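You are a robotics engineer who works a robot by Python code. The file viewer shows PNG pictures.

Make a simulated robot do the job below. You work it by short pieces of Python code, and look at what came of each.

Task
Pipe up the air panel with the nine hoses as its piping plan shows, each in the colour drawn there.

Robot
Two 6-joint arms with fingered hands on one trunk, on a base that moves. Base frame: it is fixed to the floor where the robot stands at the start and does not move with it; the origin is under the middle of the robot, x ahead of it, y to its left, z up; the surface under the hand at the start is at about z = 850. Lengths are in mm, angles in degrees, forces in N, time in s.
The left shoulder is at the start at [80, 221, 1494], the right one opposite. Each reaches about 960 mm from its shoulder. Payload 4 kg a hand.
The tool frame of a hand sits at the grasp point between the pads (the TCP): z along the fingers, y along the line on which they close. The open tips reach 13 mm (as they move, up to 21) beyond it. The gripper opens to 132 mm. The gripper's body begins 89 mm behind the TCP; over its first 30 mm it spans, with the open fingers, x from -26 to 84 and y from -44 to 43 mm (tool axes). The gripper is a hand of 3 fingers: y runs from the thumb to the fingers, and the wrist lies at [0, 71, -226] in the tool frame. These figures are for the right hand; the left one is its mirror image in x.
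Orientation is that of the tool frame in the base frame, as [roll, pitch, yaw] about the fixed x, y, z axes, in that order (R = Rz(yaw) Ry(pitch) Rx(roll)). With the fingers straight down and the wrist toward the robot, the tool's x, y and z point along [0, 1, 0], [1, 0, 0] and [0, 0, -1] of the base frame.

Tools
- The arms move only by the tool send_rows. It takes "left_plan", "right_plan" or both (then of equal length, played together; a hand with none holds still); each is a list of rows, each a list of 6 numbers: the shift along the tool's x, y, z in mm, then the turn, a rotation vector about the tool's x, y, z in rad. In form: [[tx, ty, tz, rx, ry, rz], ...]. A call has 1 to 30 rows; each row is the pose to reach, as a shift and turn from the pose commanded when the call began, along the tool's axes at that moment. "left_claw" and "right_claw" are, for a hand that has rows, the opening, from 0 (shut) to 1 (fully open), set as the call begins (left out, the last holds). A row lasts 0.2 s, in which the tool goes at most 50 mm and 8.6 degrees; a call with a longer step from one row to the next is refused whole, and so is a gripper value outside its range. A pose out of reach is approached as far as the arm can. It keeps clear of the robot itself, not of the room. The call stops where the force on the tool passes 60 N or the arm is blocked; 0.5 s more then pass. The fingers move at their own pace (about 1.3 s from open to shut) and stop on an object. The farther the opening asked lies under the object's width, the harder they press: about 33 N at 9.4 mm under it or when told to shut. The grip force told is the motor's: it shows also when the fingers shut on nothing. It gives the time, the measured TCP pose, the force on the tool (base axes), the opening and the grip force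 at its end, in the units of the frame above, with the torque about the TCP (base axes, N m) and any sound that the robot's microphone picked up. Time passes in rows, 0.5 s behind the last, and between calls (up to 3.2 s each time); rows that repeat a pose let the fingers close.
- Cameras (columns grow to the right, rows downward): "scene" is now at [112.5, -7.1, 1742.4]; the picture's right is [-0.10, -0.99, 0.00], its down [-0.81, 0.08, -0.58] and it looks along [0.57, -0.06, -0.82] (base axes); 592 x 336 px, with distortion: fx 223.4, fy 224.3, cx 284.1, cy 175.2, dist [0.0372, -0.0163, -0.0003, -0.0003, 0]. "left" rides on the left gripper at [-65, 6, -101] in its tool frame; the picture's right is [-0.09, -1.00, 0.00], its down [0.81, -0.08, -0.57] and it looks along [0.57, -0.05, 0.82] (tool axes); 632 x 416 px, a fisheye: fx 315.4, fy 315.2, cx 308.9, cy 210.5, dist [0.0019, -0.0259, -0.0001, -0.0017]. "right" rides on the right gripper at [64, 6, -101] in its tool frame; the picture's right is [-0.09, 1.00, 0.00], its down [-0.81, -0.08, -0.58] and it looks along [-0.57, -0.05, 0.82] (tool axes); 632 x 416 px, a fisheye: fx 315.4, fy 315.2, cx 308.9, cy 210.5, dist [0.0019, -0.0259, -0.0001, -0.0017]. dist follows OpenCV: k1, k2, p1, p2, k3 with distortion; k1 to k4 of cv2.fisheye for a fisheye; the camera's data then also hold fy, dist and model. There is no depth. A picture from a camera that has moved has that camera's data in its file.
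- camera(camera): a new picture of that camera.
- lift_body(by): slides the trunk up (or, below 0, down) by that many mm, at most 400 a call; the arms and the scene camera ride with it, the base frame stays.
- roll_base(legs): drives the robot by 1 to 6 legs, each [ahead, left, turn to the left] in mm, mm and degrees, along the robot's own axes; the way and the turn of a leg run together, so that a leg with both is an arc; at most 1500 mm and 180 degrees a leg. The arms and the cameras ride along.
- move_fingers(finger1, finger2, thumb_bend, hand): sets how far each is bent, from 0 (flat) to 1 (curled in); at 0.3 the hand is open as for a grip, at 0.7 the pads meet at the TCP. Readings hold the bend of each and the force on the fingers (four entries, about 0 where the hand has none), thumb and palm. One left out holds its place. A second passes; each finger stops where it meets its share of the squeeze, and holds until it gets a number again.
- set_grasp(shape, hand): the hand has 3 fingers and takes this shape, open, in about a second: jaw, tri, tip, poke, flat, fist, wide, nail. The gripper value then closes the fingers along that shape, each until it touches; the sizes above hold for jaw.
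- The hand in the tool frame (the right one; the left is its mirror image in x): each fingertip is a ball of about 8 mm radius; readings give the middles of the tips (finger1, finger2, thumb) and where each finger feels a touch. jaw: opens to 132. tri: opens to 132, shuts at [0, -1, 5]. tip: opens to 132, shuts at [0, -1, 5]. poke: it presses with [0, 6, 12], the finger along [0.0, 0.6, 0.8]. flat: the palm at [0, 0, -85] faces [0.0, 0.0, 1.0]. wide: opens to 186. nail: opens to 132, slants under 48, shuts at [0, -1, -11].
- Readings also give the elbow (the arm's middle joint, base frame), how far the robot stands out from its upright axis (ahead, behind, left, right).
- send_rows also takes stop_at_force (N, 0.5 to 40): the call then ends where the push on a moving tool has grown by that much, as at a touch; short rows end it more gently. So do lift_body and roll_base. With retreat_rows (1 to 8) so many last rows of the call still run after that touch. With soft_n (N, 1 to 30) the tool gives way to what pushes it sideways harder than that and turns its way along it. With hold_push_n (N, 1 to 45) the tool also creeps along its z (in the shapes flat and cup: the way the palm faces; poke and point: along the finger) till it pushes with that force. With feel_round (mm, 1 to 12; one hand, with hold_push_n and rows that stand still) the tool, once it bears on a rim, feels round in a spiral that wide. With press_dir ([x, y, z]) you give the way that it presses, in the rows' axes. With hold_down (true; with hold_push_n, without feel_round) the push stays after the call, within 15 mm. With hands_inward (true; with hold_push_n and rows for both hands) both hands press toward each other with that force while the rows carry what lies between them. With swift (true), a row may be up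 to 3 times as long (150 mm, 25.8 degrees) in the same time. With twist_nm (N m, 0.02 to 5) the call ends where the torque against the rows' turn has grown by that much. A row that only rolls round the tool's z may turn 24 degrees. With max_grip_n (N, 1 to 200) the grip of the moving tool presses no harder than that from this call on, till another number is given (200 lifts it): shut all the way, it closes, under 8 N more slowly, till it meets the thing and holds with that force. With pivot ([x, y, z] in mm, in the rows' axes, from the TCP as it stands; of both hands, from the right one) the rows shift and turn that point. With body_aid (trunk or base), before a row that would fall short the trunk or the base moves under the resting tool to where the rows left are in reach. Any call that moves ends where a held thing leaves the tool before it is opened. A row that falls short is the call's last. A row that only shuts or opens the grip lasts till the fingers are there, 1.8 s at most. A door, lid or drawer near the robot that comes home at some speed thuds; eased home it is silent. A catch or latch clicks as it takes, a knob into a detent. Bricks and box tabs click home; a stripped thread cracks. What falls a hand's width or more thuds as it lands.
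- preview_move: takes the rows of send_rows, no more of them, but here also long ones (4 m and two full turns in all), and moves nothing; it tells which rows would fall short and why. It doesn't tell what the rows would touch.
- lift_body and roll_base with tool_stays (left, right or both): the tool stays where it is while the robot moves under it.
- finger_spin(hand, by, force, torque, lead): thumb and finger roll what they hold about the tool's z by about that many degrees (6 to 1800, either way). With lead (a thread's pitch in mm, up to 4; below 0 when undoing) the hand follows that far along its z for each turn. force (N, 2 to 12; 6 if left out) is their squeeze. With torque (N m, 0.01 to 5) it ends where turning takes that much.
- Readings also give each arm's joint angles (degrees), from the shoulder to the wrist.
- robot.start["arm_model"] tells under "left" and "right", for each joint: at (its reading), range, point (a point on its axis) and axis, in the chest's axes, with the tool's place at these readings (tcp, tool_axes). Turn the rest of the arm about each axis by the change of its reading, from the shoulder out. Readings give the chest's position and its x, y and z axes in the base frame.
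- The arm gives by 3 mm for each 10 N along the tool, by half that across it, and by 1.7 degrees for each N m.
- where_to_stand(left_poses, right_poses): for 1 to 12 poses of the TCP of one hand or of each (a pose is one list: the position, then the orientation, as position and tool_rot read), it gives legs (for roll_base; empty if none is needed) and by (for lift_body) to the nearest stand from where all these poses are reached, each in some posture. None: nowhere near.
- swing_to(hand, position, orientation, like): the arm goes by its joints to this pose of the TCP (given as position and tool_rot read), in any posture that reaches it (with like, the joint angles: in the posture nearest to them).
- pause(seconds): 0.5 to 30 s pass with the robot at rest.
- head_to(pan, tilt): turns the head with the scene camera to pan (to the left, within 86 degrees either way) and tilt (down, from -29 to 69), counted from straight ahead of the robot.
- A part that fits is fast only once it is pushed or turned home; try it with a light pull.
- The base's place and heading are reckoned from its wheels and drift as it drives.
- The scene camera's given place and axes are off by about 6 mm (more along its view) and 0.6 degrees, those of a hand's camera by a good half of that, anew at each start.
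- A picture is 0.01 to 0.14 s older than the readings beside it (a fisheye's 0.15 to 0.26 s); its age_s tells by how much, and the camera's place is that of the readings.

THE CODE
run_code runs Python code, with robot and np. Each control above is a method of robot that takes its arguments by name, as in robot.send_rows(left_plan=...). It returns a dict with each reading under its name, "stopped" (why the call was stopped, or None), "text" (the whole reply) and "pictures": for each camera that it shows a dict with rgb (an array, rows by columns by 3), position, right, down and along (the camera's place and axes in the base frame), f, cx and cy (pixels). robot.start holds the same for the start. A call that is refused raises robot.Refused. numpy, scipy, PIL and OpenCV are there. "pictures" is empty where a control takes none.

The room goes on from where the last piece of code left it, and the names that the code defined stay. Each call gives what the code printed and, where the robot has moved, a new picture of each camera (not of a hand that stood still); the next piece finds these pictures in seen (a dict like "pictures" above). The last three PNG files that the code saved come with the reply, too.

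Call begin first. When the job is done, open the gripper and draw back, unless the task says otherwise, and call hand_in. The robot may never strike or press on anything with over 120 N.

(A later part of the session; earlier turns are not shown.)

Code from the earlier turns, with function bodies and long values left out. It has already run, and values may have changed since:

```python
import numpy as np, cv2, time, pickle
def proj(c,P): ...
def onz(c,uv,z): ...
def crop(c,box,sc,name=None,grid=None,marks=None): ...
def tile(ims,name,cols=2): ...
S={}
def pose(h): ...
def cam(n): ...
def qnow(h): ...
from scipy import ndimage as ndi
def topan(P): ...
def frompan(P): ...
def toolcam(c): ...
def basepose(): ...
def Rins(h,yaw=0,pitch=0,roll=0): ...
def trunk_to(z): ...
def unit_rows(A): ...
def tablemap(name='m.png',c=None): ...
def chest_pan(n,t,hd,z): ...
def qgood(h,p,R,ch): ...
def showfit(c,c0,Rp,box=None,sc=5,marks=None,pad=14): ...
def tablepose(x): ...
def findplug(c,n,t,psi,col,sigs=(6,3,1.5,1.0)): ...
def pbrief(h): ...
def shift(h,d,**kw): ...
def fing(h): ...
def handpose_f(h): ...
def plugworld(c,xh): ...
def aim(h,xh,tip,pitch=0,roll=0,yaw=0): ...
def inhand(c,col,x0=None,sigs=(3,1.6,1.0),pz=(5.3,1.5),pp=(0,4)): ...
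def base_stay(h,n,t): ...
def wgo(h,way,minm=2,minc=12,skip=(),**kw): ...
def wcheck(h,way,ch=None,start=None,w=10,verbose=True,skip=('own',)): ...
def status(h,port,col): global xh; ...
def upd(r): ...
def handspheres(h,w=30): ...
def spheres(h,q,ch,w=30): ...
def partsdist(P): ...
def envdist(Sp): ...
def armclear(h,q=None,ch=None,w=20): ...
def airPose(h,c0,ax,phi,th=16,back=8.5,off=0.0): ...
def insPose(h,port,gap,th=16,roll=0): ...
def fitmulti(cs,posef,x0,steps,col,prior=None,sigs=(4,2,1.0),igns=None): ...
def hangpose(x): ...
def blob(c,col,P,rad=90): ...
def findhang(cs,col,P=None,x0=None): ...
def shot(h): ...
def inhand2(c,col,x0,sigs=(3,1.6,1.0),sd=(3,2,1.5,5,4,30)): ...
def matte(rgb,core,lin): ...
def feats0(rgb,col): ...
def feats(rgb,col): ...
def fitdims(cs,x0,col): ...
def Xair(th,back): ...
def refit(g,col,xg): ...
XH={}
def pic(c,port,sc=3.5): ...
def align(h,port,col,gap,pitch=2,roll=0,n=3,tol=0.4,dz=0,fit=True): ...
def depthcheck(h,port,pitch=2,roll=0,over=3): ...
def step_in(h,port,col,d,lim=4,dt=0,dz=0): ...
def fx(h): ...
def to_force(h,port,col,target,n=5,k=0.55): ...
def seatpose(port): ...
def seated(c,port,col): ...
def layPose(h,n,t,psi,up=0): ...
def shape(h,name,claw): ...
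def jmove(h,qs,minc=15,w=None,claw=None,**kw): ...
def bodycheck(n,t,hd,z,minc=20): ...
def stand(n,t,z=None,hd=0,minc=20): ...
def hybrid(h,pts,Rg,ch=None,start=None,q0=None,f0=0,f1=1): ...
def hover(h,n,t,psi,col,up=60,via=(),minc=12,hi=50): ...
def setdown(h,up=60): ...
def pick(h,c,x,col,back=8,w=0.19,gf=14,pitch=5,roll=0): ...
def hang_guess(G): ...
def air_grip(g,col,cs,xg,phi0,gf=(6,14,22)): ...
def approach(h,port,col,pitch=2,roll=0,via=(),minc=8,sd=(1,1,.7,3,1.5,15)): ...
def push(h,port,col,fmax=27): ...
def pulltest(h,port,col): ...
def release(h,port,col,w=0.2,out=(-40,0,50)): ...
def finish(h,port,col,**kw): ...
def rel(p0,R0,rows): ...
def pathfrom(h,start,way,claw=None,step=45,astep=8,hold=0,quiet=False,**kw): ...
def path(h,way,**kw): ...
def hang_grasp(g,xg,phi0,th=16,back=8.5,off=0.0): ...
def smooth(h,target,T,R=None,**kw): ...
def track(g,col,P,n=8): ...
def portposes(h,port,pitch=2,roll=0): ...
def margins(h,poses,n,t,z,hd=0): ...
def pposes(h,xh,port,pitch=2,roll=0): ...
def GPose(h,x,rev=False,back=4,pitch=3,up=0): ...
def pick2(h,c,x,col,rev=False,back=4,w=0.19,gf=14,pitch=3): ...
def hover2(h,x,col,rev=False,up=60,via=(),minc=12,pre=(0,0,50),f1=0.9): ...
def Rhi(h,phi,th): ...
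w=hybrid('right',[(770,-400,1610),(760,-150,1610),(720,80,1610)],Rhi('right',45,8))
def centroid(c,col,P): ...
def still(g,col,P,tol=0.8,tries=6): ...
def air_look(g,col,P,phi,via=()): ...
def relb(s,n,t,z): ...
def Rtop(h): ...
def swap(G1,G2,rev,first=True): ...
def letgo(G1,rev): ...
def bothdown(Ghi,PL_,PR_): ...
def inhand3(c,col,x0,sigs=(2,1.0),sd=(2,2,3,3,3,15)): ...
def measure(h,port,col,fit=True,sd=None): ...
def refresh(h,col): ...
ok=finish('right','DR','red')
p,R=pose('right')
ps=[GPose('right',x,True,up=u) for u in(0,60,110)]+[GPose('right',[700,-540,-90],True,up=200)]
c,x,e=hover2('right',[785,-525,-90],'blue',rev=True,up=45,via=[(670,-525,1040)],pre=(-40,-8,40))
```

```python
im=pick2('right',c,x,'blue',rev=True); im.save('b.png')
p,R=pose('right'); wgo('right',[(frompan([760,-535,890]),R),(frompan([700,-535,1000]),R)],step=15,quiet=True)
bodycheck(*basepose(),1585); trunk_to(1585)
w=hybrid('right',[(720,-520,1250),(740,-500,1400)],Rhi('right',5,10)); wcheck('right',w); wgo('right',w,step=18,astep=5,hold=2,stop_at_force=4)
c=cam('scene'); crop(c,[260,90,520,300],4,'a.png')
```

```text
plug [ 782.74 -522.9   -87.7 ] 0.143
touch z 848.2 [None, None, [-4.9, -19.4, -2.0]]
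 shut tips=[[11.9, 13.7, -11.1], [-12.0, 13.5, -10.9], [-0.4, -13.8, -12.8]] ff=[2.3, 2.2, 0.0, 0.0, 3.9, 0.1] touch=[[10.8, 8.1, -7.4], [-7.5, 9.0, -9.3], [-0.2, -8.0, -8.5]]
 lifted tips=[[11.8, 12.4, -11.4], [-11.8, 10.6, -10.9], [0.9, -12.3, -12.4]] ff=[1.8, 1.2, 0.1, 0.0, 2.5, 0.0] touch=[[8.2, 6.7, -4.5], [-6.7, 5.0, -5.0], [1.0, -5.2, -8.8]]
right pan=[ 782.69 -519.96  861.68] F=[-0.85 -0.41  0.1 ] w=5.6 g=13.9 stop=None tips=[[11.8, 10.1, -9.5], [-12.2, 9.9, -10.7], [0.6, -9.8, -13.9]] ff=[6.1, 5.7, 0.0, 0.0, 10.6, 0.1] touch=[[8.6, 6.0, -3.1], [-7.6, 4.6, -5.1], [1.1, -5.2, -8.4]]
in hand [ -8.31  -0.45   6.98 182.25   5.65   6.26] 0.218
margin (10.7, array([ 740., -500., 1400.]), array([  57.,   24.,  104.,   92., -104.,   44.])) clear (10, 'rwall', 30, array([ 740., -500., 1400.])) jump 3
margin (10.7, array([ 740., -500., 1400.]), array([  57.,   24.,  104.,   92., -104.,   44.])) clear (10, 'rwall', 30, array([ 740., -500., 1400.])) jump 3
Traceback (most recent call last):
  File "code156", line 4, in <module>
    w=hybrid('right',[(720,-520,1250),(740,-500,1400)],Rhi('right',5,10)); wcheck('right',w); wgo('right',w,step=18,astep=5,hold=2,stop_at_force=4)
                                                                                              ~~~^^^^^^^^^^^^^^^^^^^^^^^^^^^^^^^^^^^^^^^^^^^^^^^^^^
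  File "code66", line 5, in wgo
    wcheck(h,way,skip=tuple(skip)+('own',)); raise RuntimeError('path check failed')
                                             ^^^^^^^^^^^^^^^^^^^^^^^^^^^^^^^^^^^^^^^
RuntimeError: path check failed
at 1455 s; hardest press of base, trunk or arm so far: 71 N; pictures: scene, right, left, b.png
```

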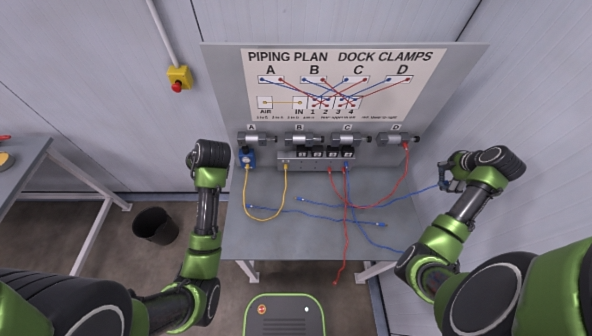

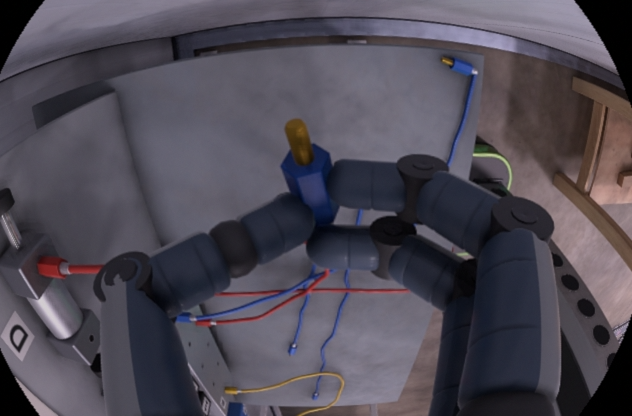

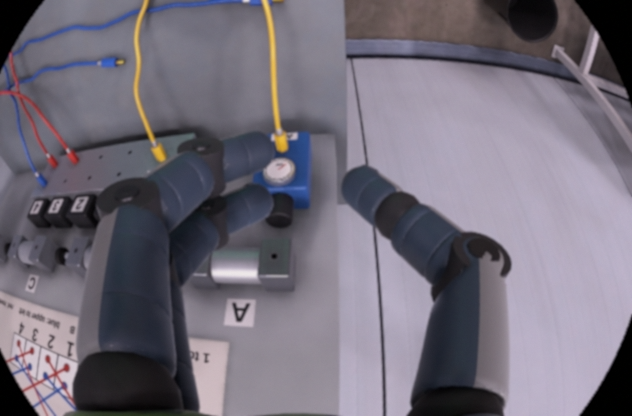

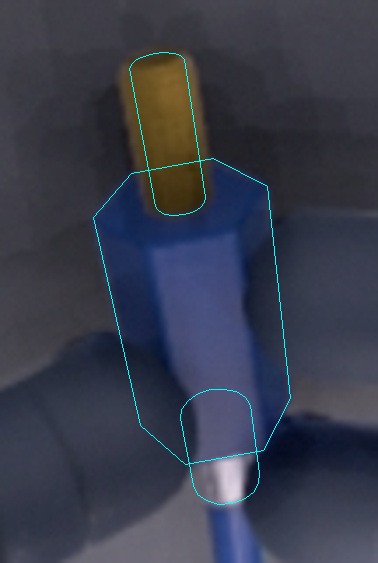

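```python
print(pbrief('right'),fing('right'))
c=shot('right'); crop(c,[230,90,430,290],4,'a.png')
```

```text
right pan=[ 697.71 -531.36 1113.18] F=[ 0.97 -0.3  -1.2 ] w=0.8 g=13.7 stop=None tips=[[11.5, 11.7, -10.5], [-11.8, 3.8, -12.8], [0.4, -8.8, -12.4]] ff=[14.2, 5.9, 0.0, 0.1, 10.7, 0.0] touch=[[8.4, 7.0, -2.9], [-7.0, 0.5, -6.5], [2.0, -5.5, -7.0]]
at 1455 s; hardest press of base, trunk or arm so far: 71 N; pictures: a.png
```

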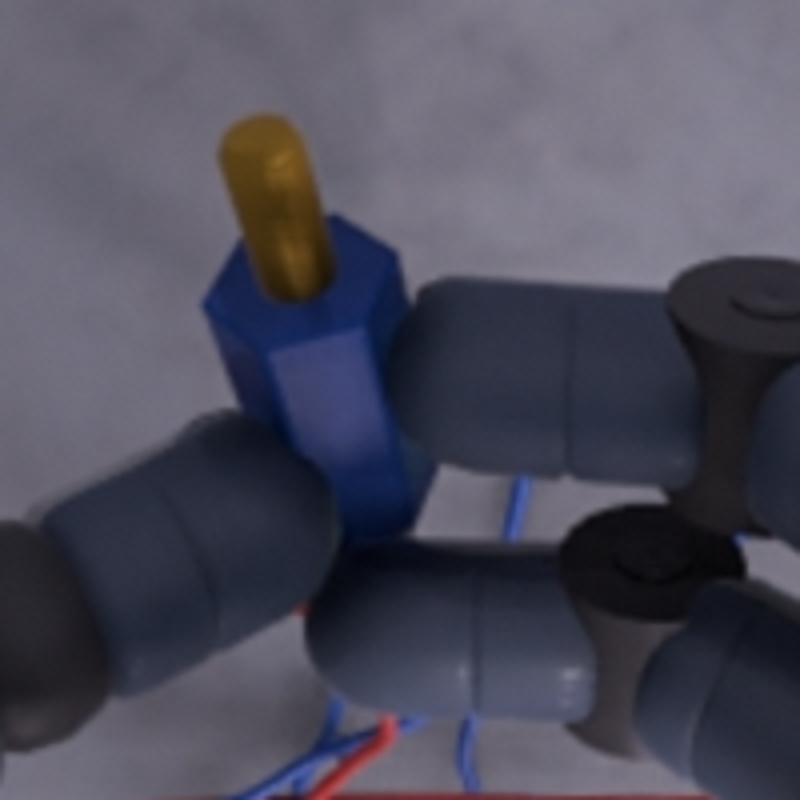

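```python
trunk_to(1475)
p,R=GPose('right',[735,-528,-92],True,pitch=0,up=25); wgo('right',[(p,R)],step=15,quiet=True)
setdown('right',up=35)
c=shot('right'); crop(c,[160,0,480,300],2.5,'a.png')
```

```text
right pan=[ 735.89 -524.14  855.88] F=[-0.5   0.05  1.9 ] w=0.8 g=13.6 stop=stopped in row 6 (right hand): the force on the tool changed by as much as was asked; the commanded pose now lies on the row's line, as far along as the tool got
right pan=[ 736.02 -523.86  905.68] F=[ 0.22 -0.73 -0.5 ] w=23.9 g=0.0 stop=None
at 1467 s; hardest press of base, trunk or arm so far: 71 N; pictures: scene, right, left, a.png
```

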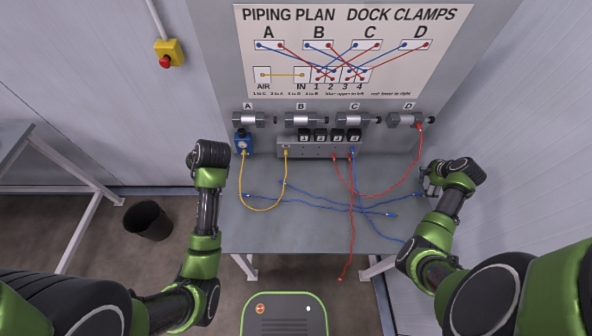

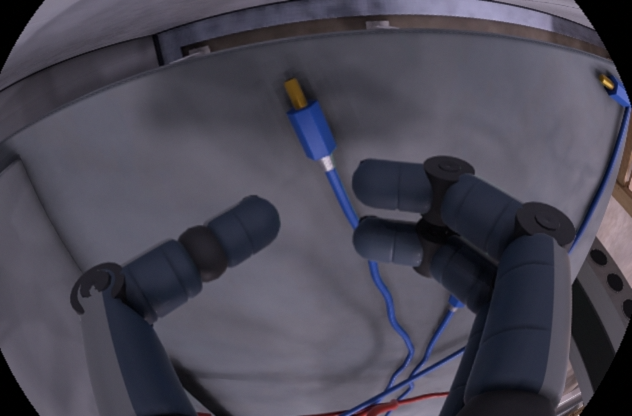

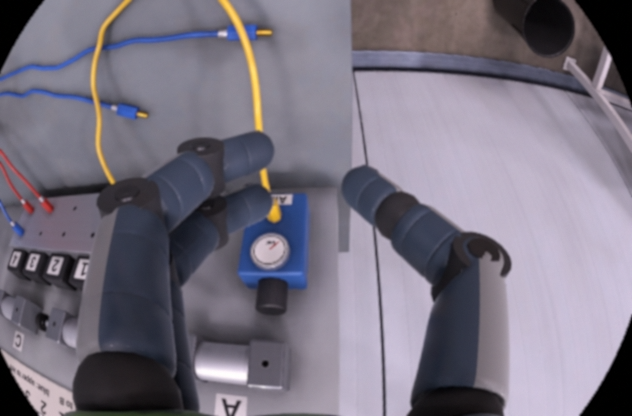

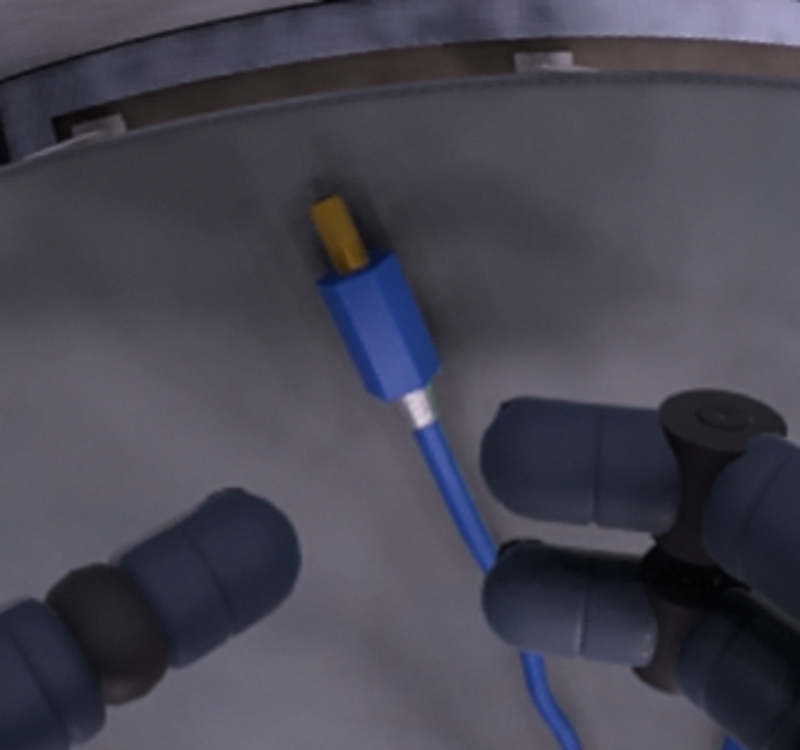

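```python
P=topan(onz(c,[312,128],857)[0]); x,e=findplug(c,P[0],P[1],-77,'blue'); print(P,x,e)
im=pick2('right',c,x,'blue',rev=True,back=1); im.save('b.png')
```

```text
[ 736.35 -533.37  856.98] [ 736.51 -532.64  -74.93] 0.12196269913667297
plug [ 735.71 -533.19  -74.85] 0.126
touch z 849.0 [None, None, [-4.7, -19.9, -2.2]]
 shut tips=[[12.1, 13.3, -10.8], [-12.0, 12.5, -11.5], [0.0, -15.0, -12.6]] ff=[1.8, 2.4, 0.0, 0.1, 5.3, 0.0] touch=[[11.0, 7.2, -8.3], [-12.0, 6.9, -9.3], [-1.0, -9.1, -8.4]]
 lifted tips=[[11.4, 11.6, -10.5], [-11.8, 12.4, -10.6], [-0.1, -12.2, -13.2]] ff=[1.2, 0.9, 0.1, 0.0, 1.8, 0.1] touch=[[10.5, 6.5, -6.4], [-11.0, 6.1, -5.9], [0.5, -7.6, -9.4]]
right pan=[ 735.58 -534.67  859.58] F=[1.11 0.08 0.7 ] w=6.8 g=14.1 stop=None tips=[[11.9, 11.2, -10.4], [-12.6, 10.5, -10.3], [-0.1, -11.3, -13.4]] ff=[6.7, 5.6, 0.0, 0.0, 11.3, 0.0] touch=[[9.8, 5.8, -4.1], [-11.2, 5.6, -4.2], [0.9, -5.9, -8.8]]
in hand [ -1.29  -0.9    6.92 179.89   1.37   7.26] 0.168
at 1479 s; hardest press of base, trunk or arm so far: 71 N; pictures: scene, right, b.png
```

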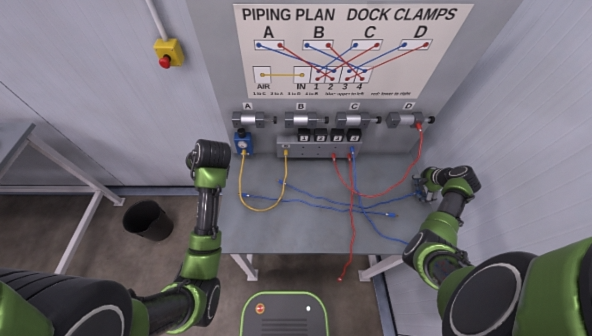

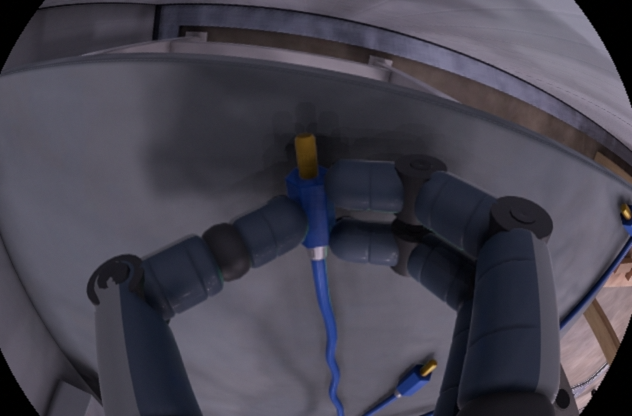

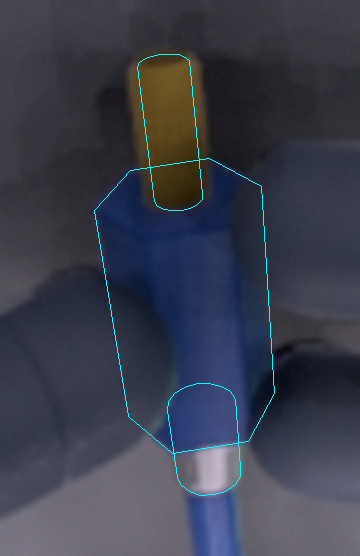

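```python
p,R=pose('right'); wgo('right',[(frompan([725,-535,890]),R),(frompan([690,-530,1000]),Rins('right',95,0))],step=15,quiet=True)
bodycheck(*basepose(),1585); trunk_to(1585); print(fing('right'))
w=hybrid('right',[(700,-500,1250),(720,-460,1400)],Rhi('right',0,10)); wcheck('right',w); wgo('right',w,step=18,astep=5,hold=2,stop_at_force=4)
print(fing('right'))
c=cam('scene'); crop(c,[260,90,520,300],4,'a.png')
```

```text
tips=[[12.0, 11.4, -10.3], [-12.5, 11.2, -10.9], [0.7, -13.2, -11.9]] ff=[6.9, 6.6, 0.1, 0.1, 12.7, 0.1] touch=[[8.6, 5.5, -3.5], [-11.0, 6.4, -3.5], [0.9, -7.1, -9.1]]
margin (15.6, array([ 720., -460., 1400.]), array([ 55.,  16., 117.,  88., -99.,  49.])) clear (44, 'rwall', 23, array([ 689., -528., 1120.])) jump 3
right pan=[ 719.55 -459.26 1400.68] F=[-0.35 -0.47  0.7 ] w=7.4 g=13.8 stop=None
tips=[[12.0, 11.4, -10.3], [-12.5, 11.2, -10.9], [-0.3, -11.5, -13.0]] ff=[5.7, 7.4, 0.0, 0.1, 12.5, 0.0] touch=[[11.8, 5.8, -3.8], [-9.9, 6.0, -4.2], [0.0, -7.8, -8.2]]
at 1497 s; hardest press of base, trunk or arm so far: 71 N; pictures: scene, right, left, a.png
```

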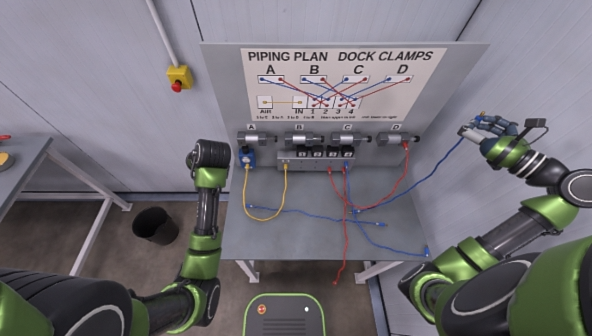

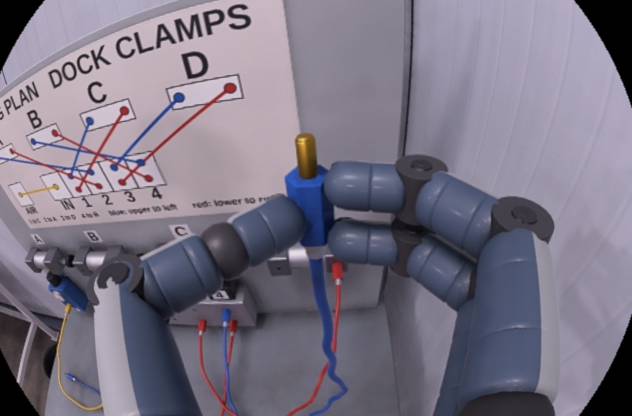

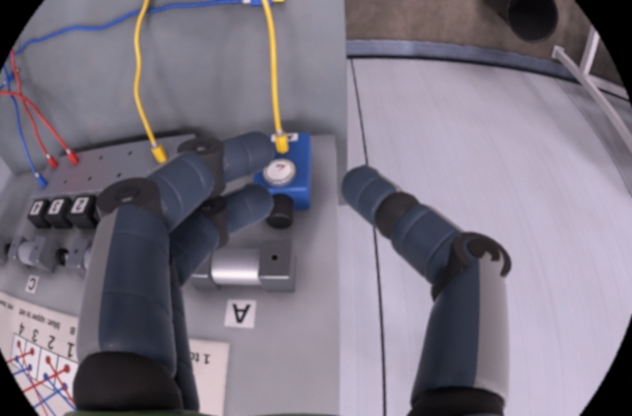

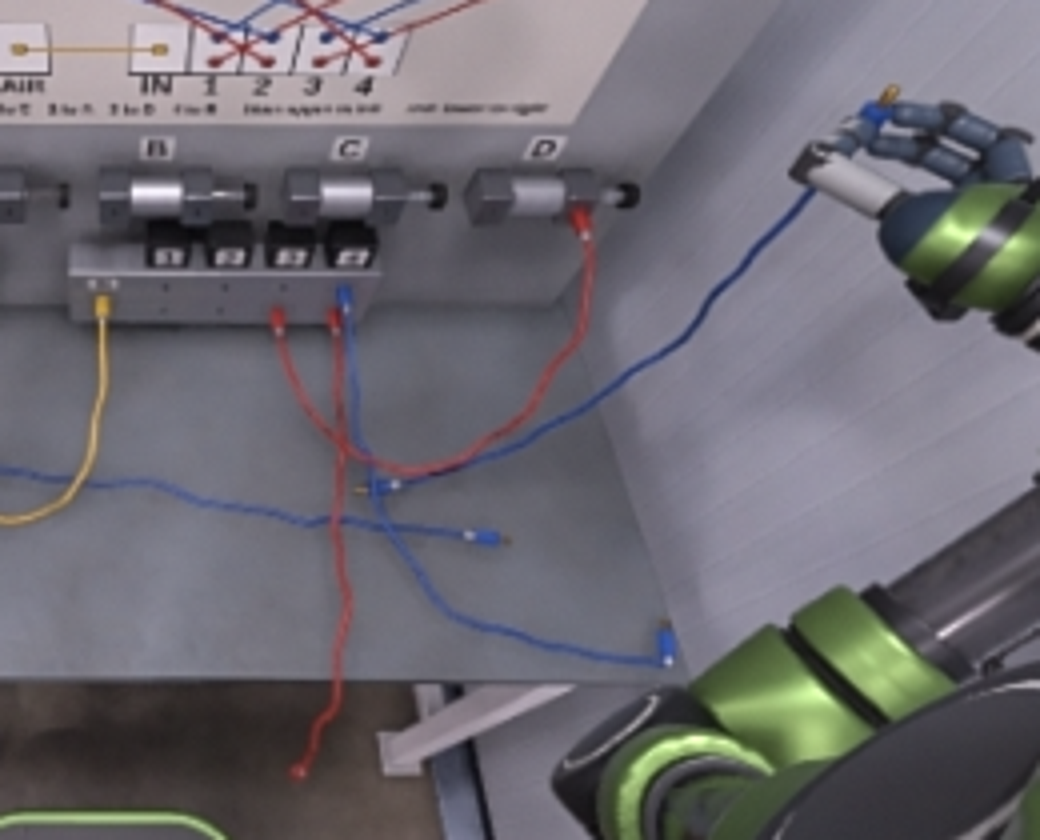

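```python
w=hybrid('right',[(715,-465,1450),(715,-440,1600)],Rhi('right',5,8)); wcheck('right',w); wgo('right',w,step=10,astep=5,hold=2,stop_at_force=4)
c=cam('scene'); crop(c,[260,90,520,300],4,'a.png')
```

```text
margin (15.8, array([ 715., -461., 1472.]), array([ 56.,  23., 121.,  92., -99.,  59.])) clear (62, 'rwall', 30, array([ 715., -464., 1458.])) jump 2
right pan=[ 716.46 -440.02 1600.78] F=[-0.04 -0.4  -0.6 ] w=6.9 g=13.8 stop=None
at 1506 s; hardest press of base, trunk or arm so far: 71 N; pictures: scene, right, a.png
```

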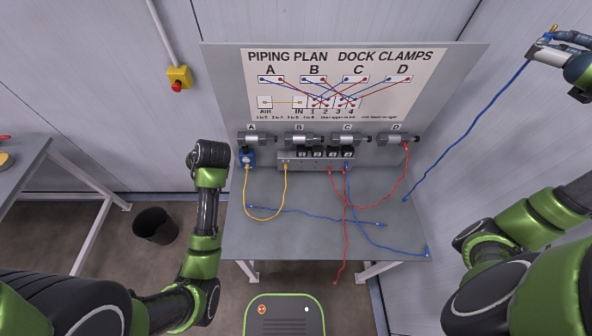

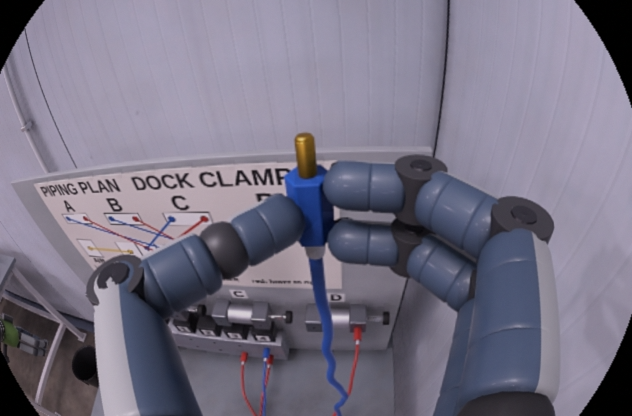

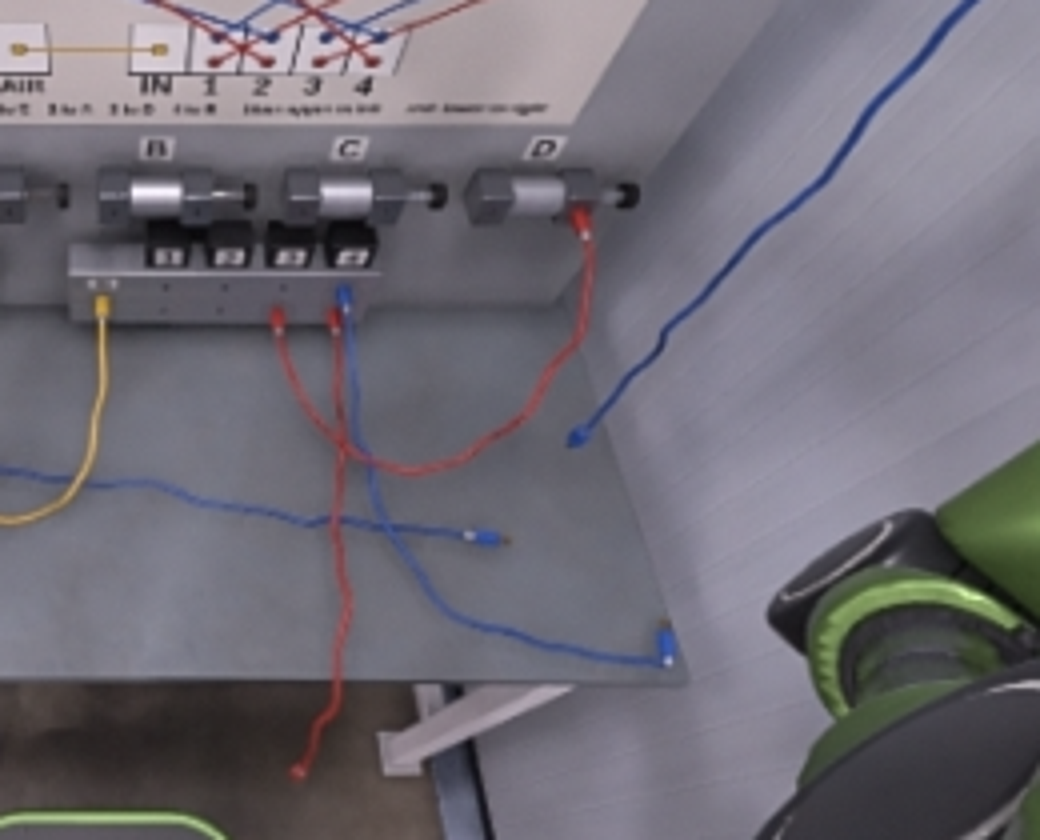

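```python
w=hybrid('right',[(725,-250,1610),relb(1,670,-32,1610)],Rhi('right',45,8)); wgo('right',w,step=15,astep=5,hold=2,quiet=True)
stand(130,-60)
upd(robot.pause(seconds=20)); P=topan(pose('right')[0])+[-12,-15,-603]; print(P)
cs,xg,e=air_look('left','blue',P,-35,via=[(640,120,1100)])
```

```text
base None [132.02 -60.73   0.24]
[ 656.07 -104.56 1006.08]
  swing px 0.2
locate ['1U', '2U', '3U', '1L', '2L'] x [-4.24  1.66 -0.09 -0.03  0.02  0.17] err 0.18
locate ['1U', '2U', '3U', '1L', '2L'] x [ 0.19 -1.13 -0.17  0.    0.03 -0.01] err 0.16
hang [654.04 -96.18 999.74   0.89  -0.96  14.53] 0.051
at 1551 s; hardest press of base, trunk or arm so far: 71 N; pictures: scene, right, left, a.png
```

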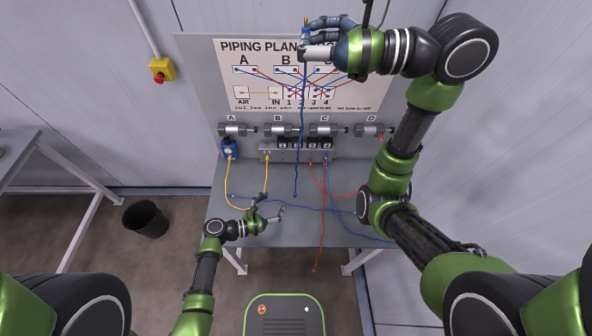

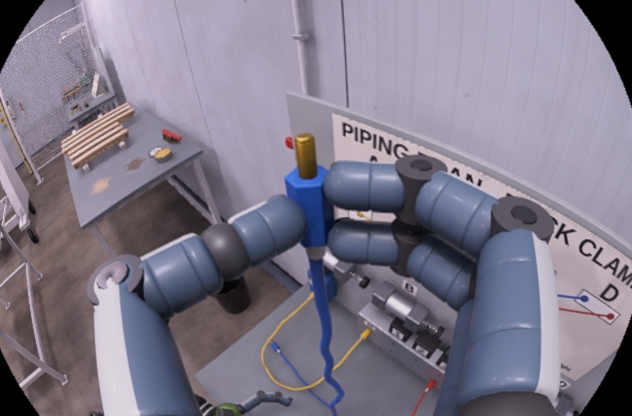

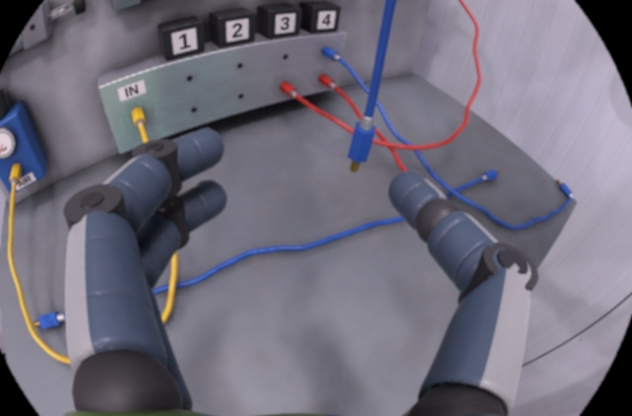

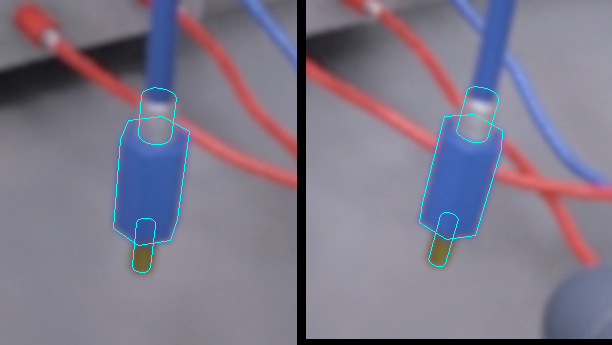

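```python
im=air_grip('left','blue',cs,xg,-35); im.save('b.png')
assert abs(XH['left'][3])<12 and S['left_grip_width']>6
swap('right','left',True)
letgo('right',True)
upd(robot.pause(seconds=30)); refresh('left','blue')
```

```text
phi -45 [ -9.  -1.  72.  82. -74.  -7.] 41
margin (35.9, array([ 616.,  -59., 1020.]), array([ -4.,  -8.,  83.,  80., -79.,  -5.])) clear (153, 'table', 28, array([ 651.,  -93., 1007.])) jump 4
  [653.58 -96.87 999.87   0.81  -0.83  13.68] 0.052
  [654.33 -96.96 999.67   0.71  -0.77  15.67] 0.059 off [ 0.31 -0.76  0.53]
  grip 6 [  5.62   2.    -6.64   5.91 -16.63  33.01] 0.064
  grip 14 [  5.88   1.98  -6.6    5.78 -16.43  33.53] 0.065
  grip 22 [  5.87   1.58  -6.54   5.56 -17.5   35.42] 0.073
left pan=[ 650.68  -92.86 1006.88] F=[-0.36  0.44  0.9 ] w=9.6 g=22.1 stop=None tips=[[-11.9, 10.0, 4.9], [11.8, 10.3, 6.1], [-0.3, -13.3, 2.9]] ff=[9.0, 11.7, 0.2, 0.0, 21.6, 0.1] touch=[[-10.4, 4.2, 3.5], [10.8, 4.9, 5.8], [0.5, -7.2, 2.8]]
right pan=[ 648.32 -232.66 1079.48] F=[-0.56 -0.55  1.1 ] w=7.3 g=14.1 stop=None left pan=[ 673.88  -36.65 1590.38] F=[-0.68 -0.73 -0.9 ] w=9.8 g=21.8 stop=None
left xh [  3.45  -0.35  -6.51   2.12 -27.89  27.64] 0.183 [[-11.4, 6.5, 3.9], [10.2, 4.5, 9.8], [-1.1, -5.6, 4.1]]
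at 1626 s; hardest press of base, trunk or arm so far: 71 N; pictures: scene, right, left, b.png
```

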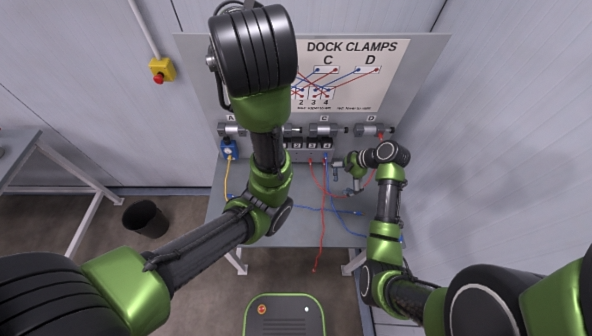

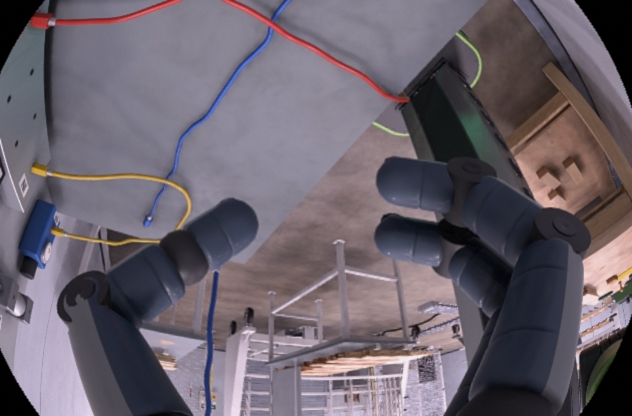

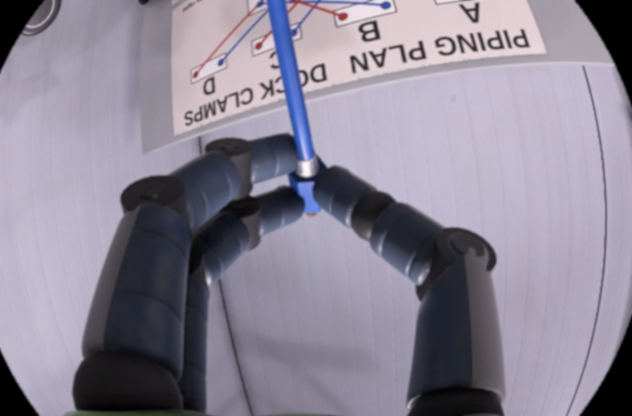

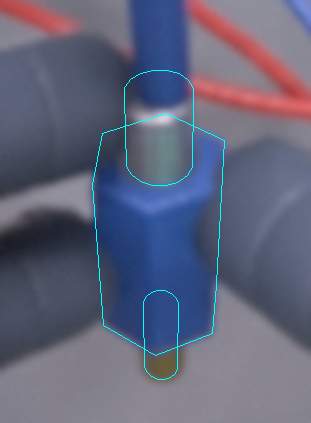

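```python
ims=[]
for i in range(2):
    c=shot('left'); ims.append(crop(c,[260,130,360,240],6)); print(fing('left'),S['left_grip_width'])
    if i==0: upd(robot.pause(seconds=3))
x,e=inhand3(c,'blue',[3,0,-7,3,-35,30],sigs=(3,1.6,1.),sd=(4,2,3,5,10,30)); print(x,e)
ims.append(showfit(toolcam(c),*handpose_f('left')(x),box=[260,130,360,240],sc=6)); tile(ims,'a.png',3)
```

```text
tips=[[-11.9, 10.7, 5.4], [12.8, 7.9, 4.3], [0.0, -10.9, 0.7]] ff=[9.7, 9.7, 0.0, 0.1, 18.8, 0.0] touch=[[-11.4, 6.5, 3.9], [10.2, 4.5, 9.8], [-1.1, -5.6, 4.1]] 9.8
tips=[[-11.9, 10.7, 5.4], [12.8, 7.9, 4.3], [0.0, -10.9, 0.7]] ff=[9.7, 9.6, 0.0, 0.0, 18.7, 0.1] touch=[[-10.8, 6.2, 4.4], [10.3, 3.0, 9.7], [-1.8, -4.6, 4.3]] 9.8
[  3.49  -0.15  -7.32   2.55 -29.65  27.86] 0.18357761778851805
at 1629 s; hardest press of base, trunk or arm so far: 71 N; pictures: scene, a.png
```

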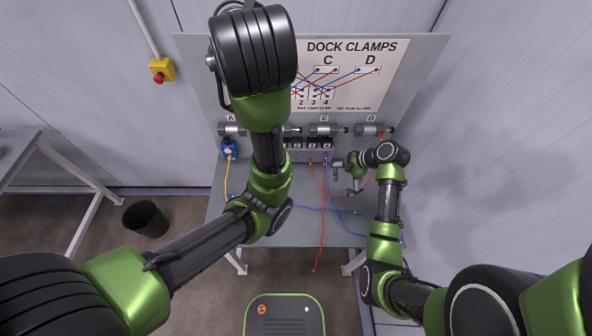

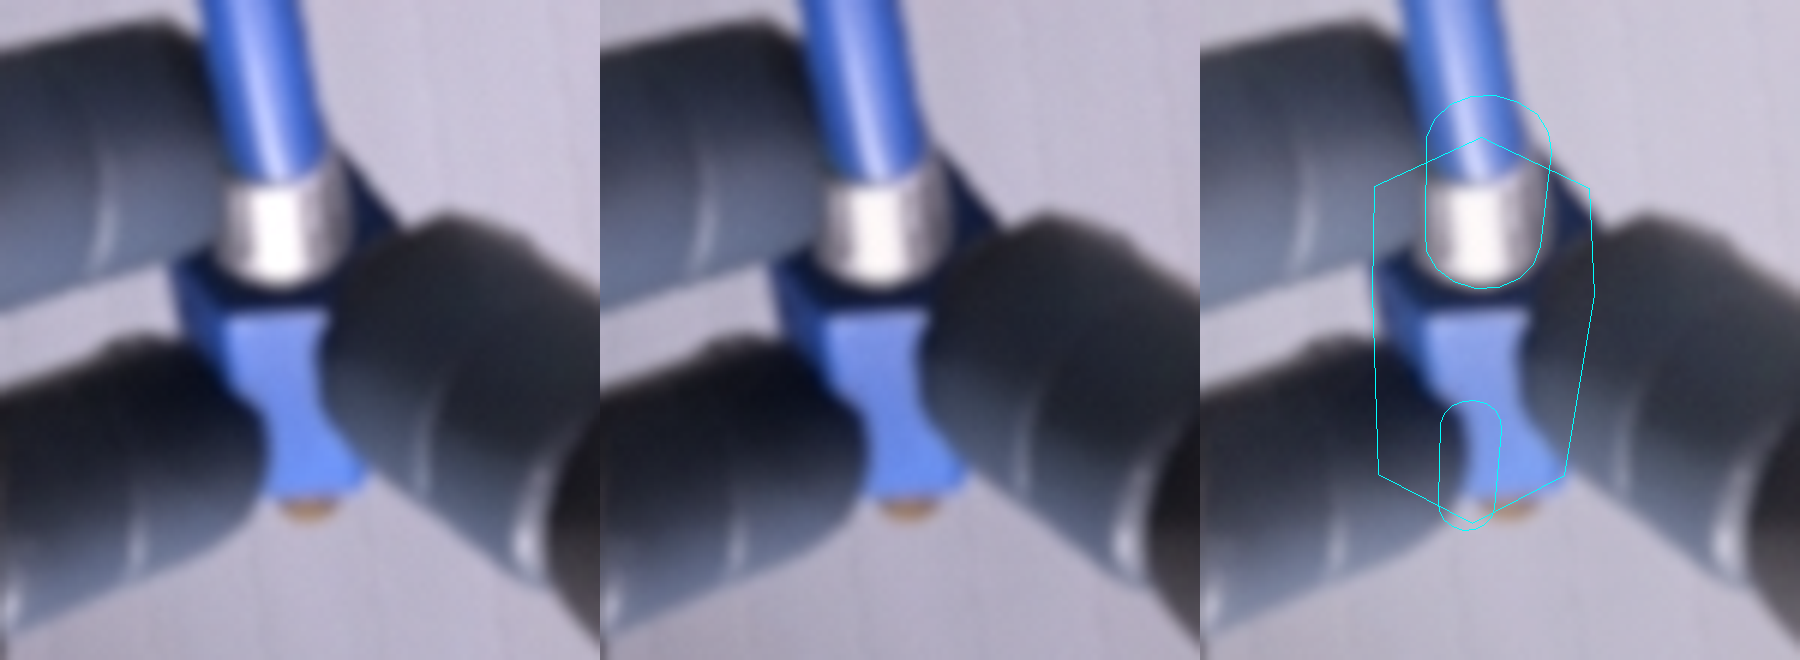

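```python
cs,xg,e=air_look('right','blue',np.array([635,-20,995.]),35)
assert e<0.14
im=air_grip('right','blue',cs,xg,35,gf=(6,10)); im.save('b.png')
```

```text
swing px 1.6
  swing px 0.1
locate ['1U', '2U', '3U', '1L', '2L'] x [ 1.51 -0.65  0.44 -0.03 -0.07  0.07] err 0.11
locate ['1U', '2U', '3U', '1L', '2L'] x [ 1.59  1.23 -0.08 -0.02  0.01  0.07] err 0.1
hang [ 577.49  -77.87 1067.41    6.18  -10.55    4.65] 0.544
Traceback (most recent call last):
  File "code165", line 2, in <module>
    assert e<0.14
           ^^^^^^
AssertionError
at 1657 s; hardest press of base, trunk or arm so far: 71 N; pictures: scene, right, a.png
```

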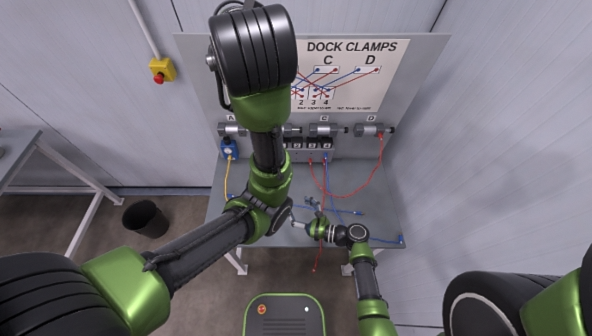

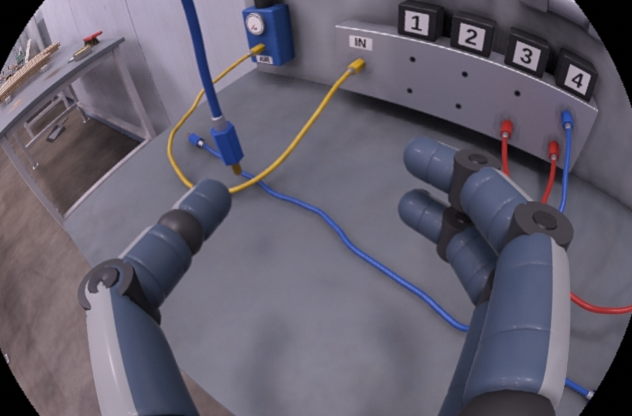

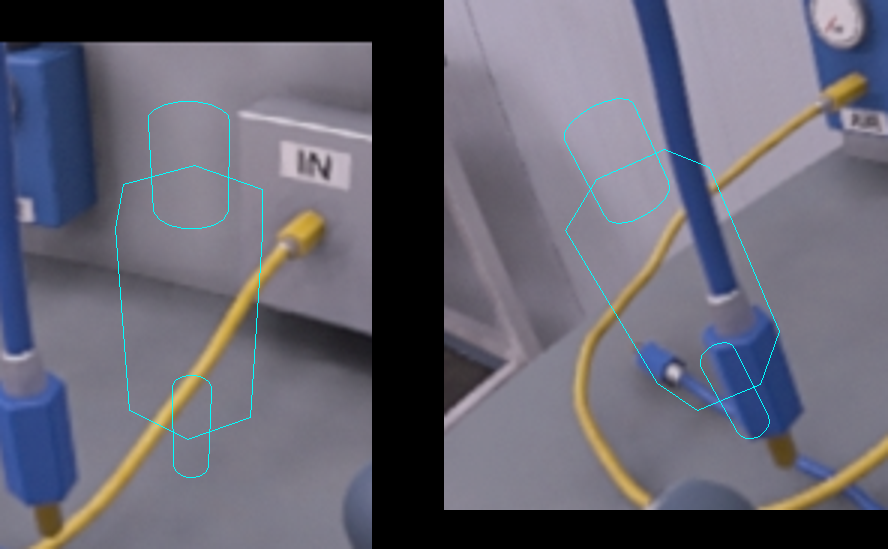

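```python
src='''
def blob(c,col,P,rad=70):
    F=feats(c['rgb'],col); m=F[...,1 if col=='yellow' else 0]>.55
    if col=='blue':
        B=frompan(np.array([[n,t,z] for n in(895,955) for t in(170,262) for z in(865,1022)],float))
        if (unit_rows(B-c['position'])@c['along']).min()>0.2:
            k=np.zeros(m.shape,np.uint8); cv2.fillConvexPoly(k,cv2.convexHull(np.round(proj(c,B)).astype(np.int32)),1); m&=k==0
    if c.get('fm') is not None: m&=~c['fm']
    dt=ndi.distance_transform_edt(m)
    uv=proj(c,frompan(P))[0]; vv,uu=np.mgrid[:416,:632]; dt=cv2.GaussianBlur(dt.astype(np.float32),(0,0),2.5)*(np.hypot(uu-uv[0],vv-uv[1])<rad)
    j,i=np.unravel_index(dt.argmax(),dt.shape); return np.array([i,j],float)
'''
open('lib36.py','w').write(src); exec(src)
xg,e=findhang(cs,'blue',np.array([630,-15,995.])); print(xg,e)
cs,xg,e=air_look('right','blue',xg[:3],35)
assert e<0.14
im=air_grip('right','blue',cs,xg,35,gf=(6,10)); im.save('b.png')
```

```text
[624.99 -14.89 997.85  -2.52   0.21  16.05] 0.13757070207514677
  swing px 1.1
  swing px 0.0
locate ['1U', '2U', '3U', '1L', '2L'] x [ 0.32 -0.98 -0.24 -0.03  0.05  0.15] err 0.11
locate ['1U', '2U', '3U', '1L', '2L'] x [ 0.12  1.19  0.35 -0.   -0.05 -0.11] err 0.19
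hang [622.88 -17.05 999.32  -2.19  -0.29  21.44] 0.156
Traceback (most recent call last):
  File "code166", line 16, in <module>
    assert e<0.14
           ^^^^^^
AssertionError
at 1678 s; hardest press of base, trunk or arm so far: 71 N; pictures: scene, right, a.png
```

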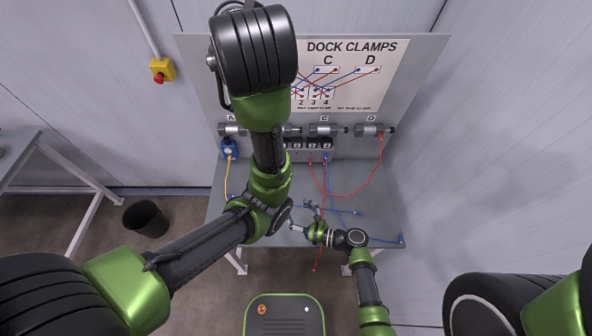

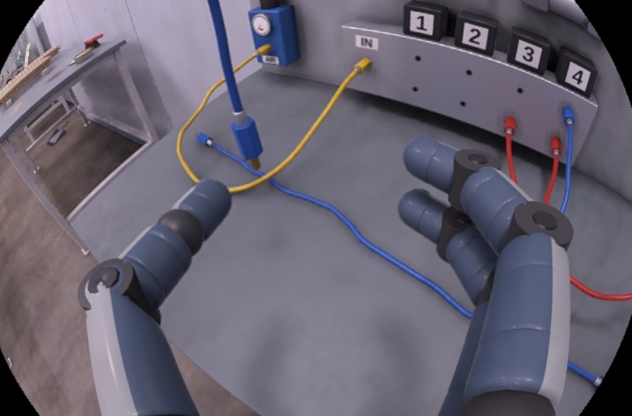

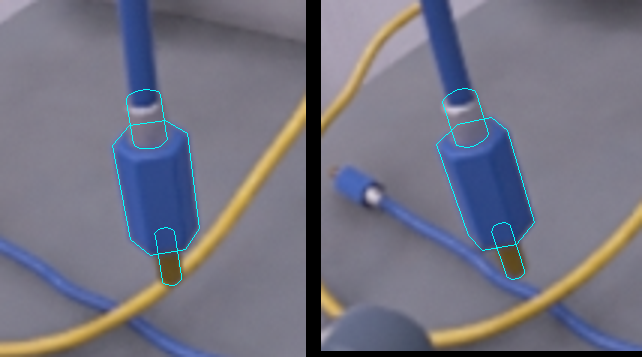

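```python
im=air_grip('right','blue',cs,xg,35,gf=(6,11)); im.save('b.png')
assert abs(XH['right'][3])<12 and S['right_grip_width']>6
swap('left','right',False); refresh('right','blue'); print(fing('left'))
```

```text
phi 15 [-32. -14.  85. 100. -23.  -8.] 11
margin (6.1, array([ 572.,  -30., 1020.]), array([-37., -22.,  94., 101., -18.,  -8.])) clear (155, 'table', 22, array([ 618.,  -18., 1007.])) jump 12
  [623.23 -16.31 999.29  -0.91  -1.4   18.8 ] 0.115
  [622.46 -17.5  999.25  -0.99  -1.25  19.43] 0.132 off [-0.89  0.87  0.21]
  [622.7  -16.45 999.2   -1.1   -1.42  19.88] 0.129 off [ 0.04  0.26 -0.83]
  [622.62 -16.62 999.08  -1.16  -1.17  19.47] 0.136 off [-0.92  0.35 -0.09]
  grip 6 [  5.2   -1.01  -5.92  -5.33 -14.32  25.63] 0.103
  grip 11 [  5.36  -1.08  -5.7   -5.24 -14.    24.6 ] 0.093
right pan=[ 617.1   -17.92 1005.58] F=[0.75 0.43 1.  ] w=7.7 g=11.3 stop=None tips=[[11.5, 10.3, 5.2], [-11.9, 11.1, 5.7], [0.1, -14.5, 4.1]] ff=[4.5, 5.9, 0.0, 0.0, 11.0, 0.0] touch=[[10.3, 5.0, 4.4], [-11.6, 6.0, 4.6], [0.0, -7.1, 4.1]]
Traceback (most recent call last):
  File "code167", line 3, in <module>
    swap('left','right',False); refresh('right','blue'); print(fing('left'))
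    ~~~~^^^^^^^^^^^^^^^^^^^^^^
AssertionError: ('goal', array([ -17.74,   11.83,   97.48,  -43.98, -121.05,  -68.7 ]), np.float64(-6.0461310250569085))
at 1701 s; hardest press of base, trunk or arm so far: 71 N; pictures: scene, right, b.png
```

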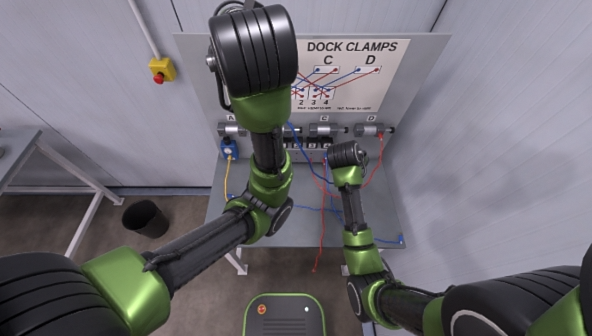

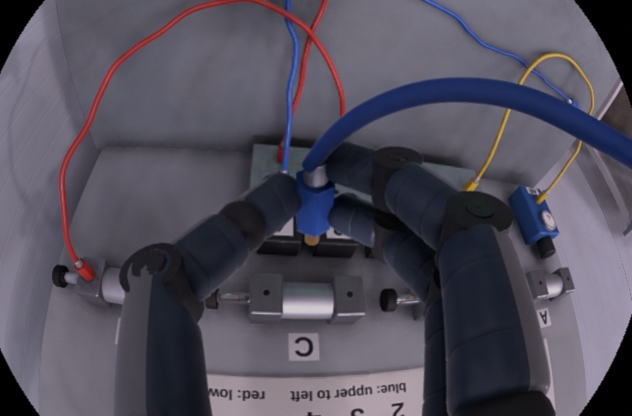

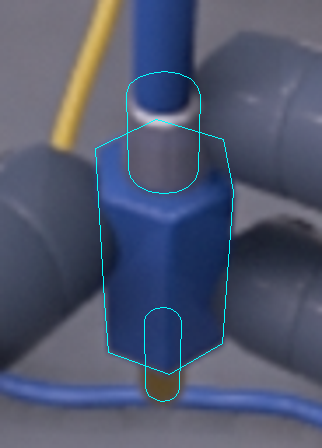

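```python
src='''
def swap(G1,G2,rev,first=True):
    s=1 if G2=='left' else -1
    if first: wgo(G2,hybrid(G2,[relb(s,660,60,1040),relb(s,690,200,1130)],Rins(G2,-15*s,20,0)),step=25,astep=6,minc=20,quiet=True)
    R1=Rins(G1,125*s,0) if rev else Rins(G1,25*s,10)
    wgo(G1,hybrid(G1,[relb(s,690,-120,1480),relb(s,680,-170,1250),relb(s,650,-150,1090)],R1),step=25,astep=6,minc=20,quiet=True)
    wgo(G2,hybrid(G2,[relb(s,720,200,1300),relb(s,710,120,1480),relb(s,676,25,1590)],Rtop(G2)),step=25,astep=6,minc=20,quiet=True)
    print(pbrief(G1),pbrief(G2))
def letgo(G1,rev):
    s=1 if G1=='right' else -1
    if rev: R1=Rins(G1,125*s,20); P=[relb(s,660,-50,1045)]
    else: R1=Rhi(G1,35*s,30); P=[relb(s,630,-60,1060),relb(s,620,25,1025)]
    wgo(G1,hybrid(G1,P,R1),step=15,astep=5,minc=20,quiet=True,hold=2)
    shift(G1,[0,0,0],claw=0.35,hold=6,quiet=True)
    p,R=pose(G1)
    if rev: wgo(G1,[(frompan(relb(s,660,-120,1070)),R),(frompan(relb(s,640,-200,1090)),R)],step=25,quiet=True)
    else: wgo(G1,[(p-90*R[:,2],R)],step=15,quiet=True,claw=0.5)
'''
open('lib37.py','w').write(src); exec(src)
swap('left','right',False,first=False); refresh('right','blue'); print(fing('left'))
letgo('left',False)
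```

```text
left pan=[ 654.28   86.42 1089.78] F=[ 0.07 -0.31 -0.3 ] w=9.7 g=22.0 stop=None right pan=[ 678.07  -88.08 1590.08] F=[ 0.08 -0.21 -0.7 ] w=8.3 g=11.1 stop=None
right xh [  5.52  -1.02  -5.26  -5.92 -14.43  24.28] 0.086 [[10.7, 4.9, 3.9], [-11.3, 6.9, 5.2], [-0.6, -6.8, 4.0]]
tips=[[-11.9, 10.7, 5.4], [12.8, 7.9, 4.3], [0.0, -10.9, 0.7]] ff=[10.1, 8.9, 0.0, 0.0, 18.9, 0.0] touch=[[-11.7, 6.6, 3.8], [8.7, 5.8, 10.2], [-1.1, -5.1, 4.5]]
at 1734 s; hardest press of base, trunk or arm so far: 71 N; pictures: scene, right, left
```

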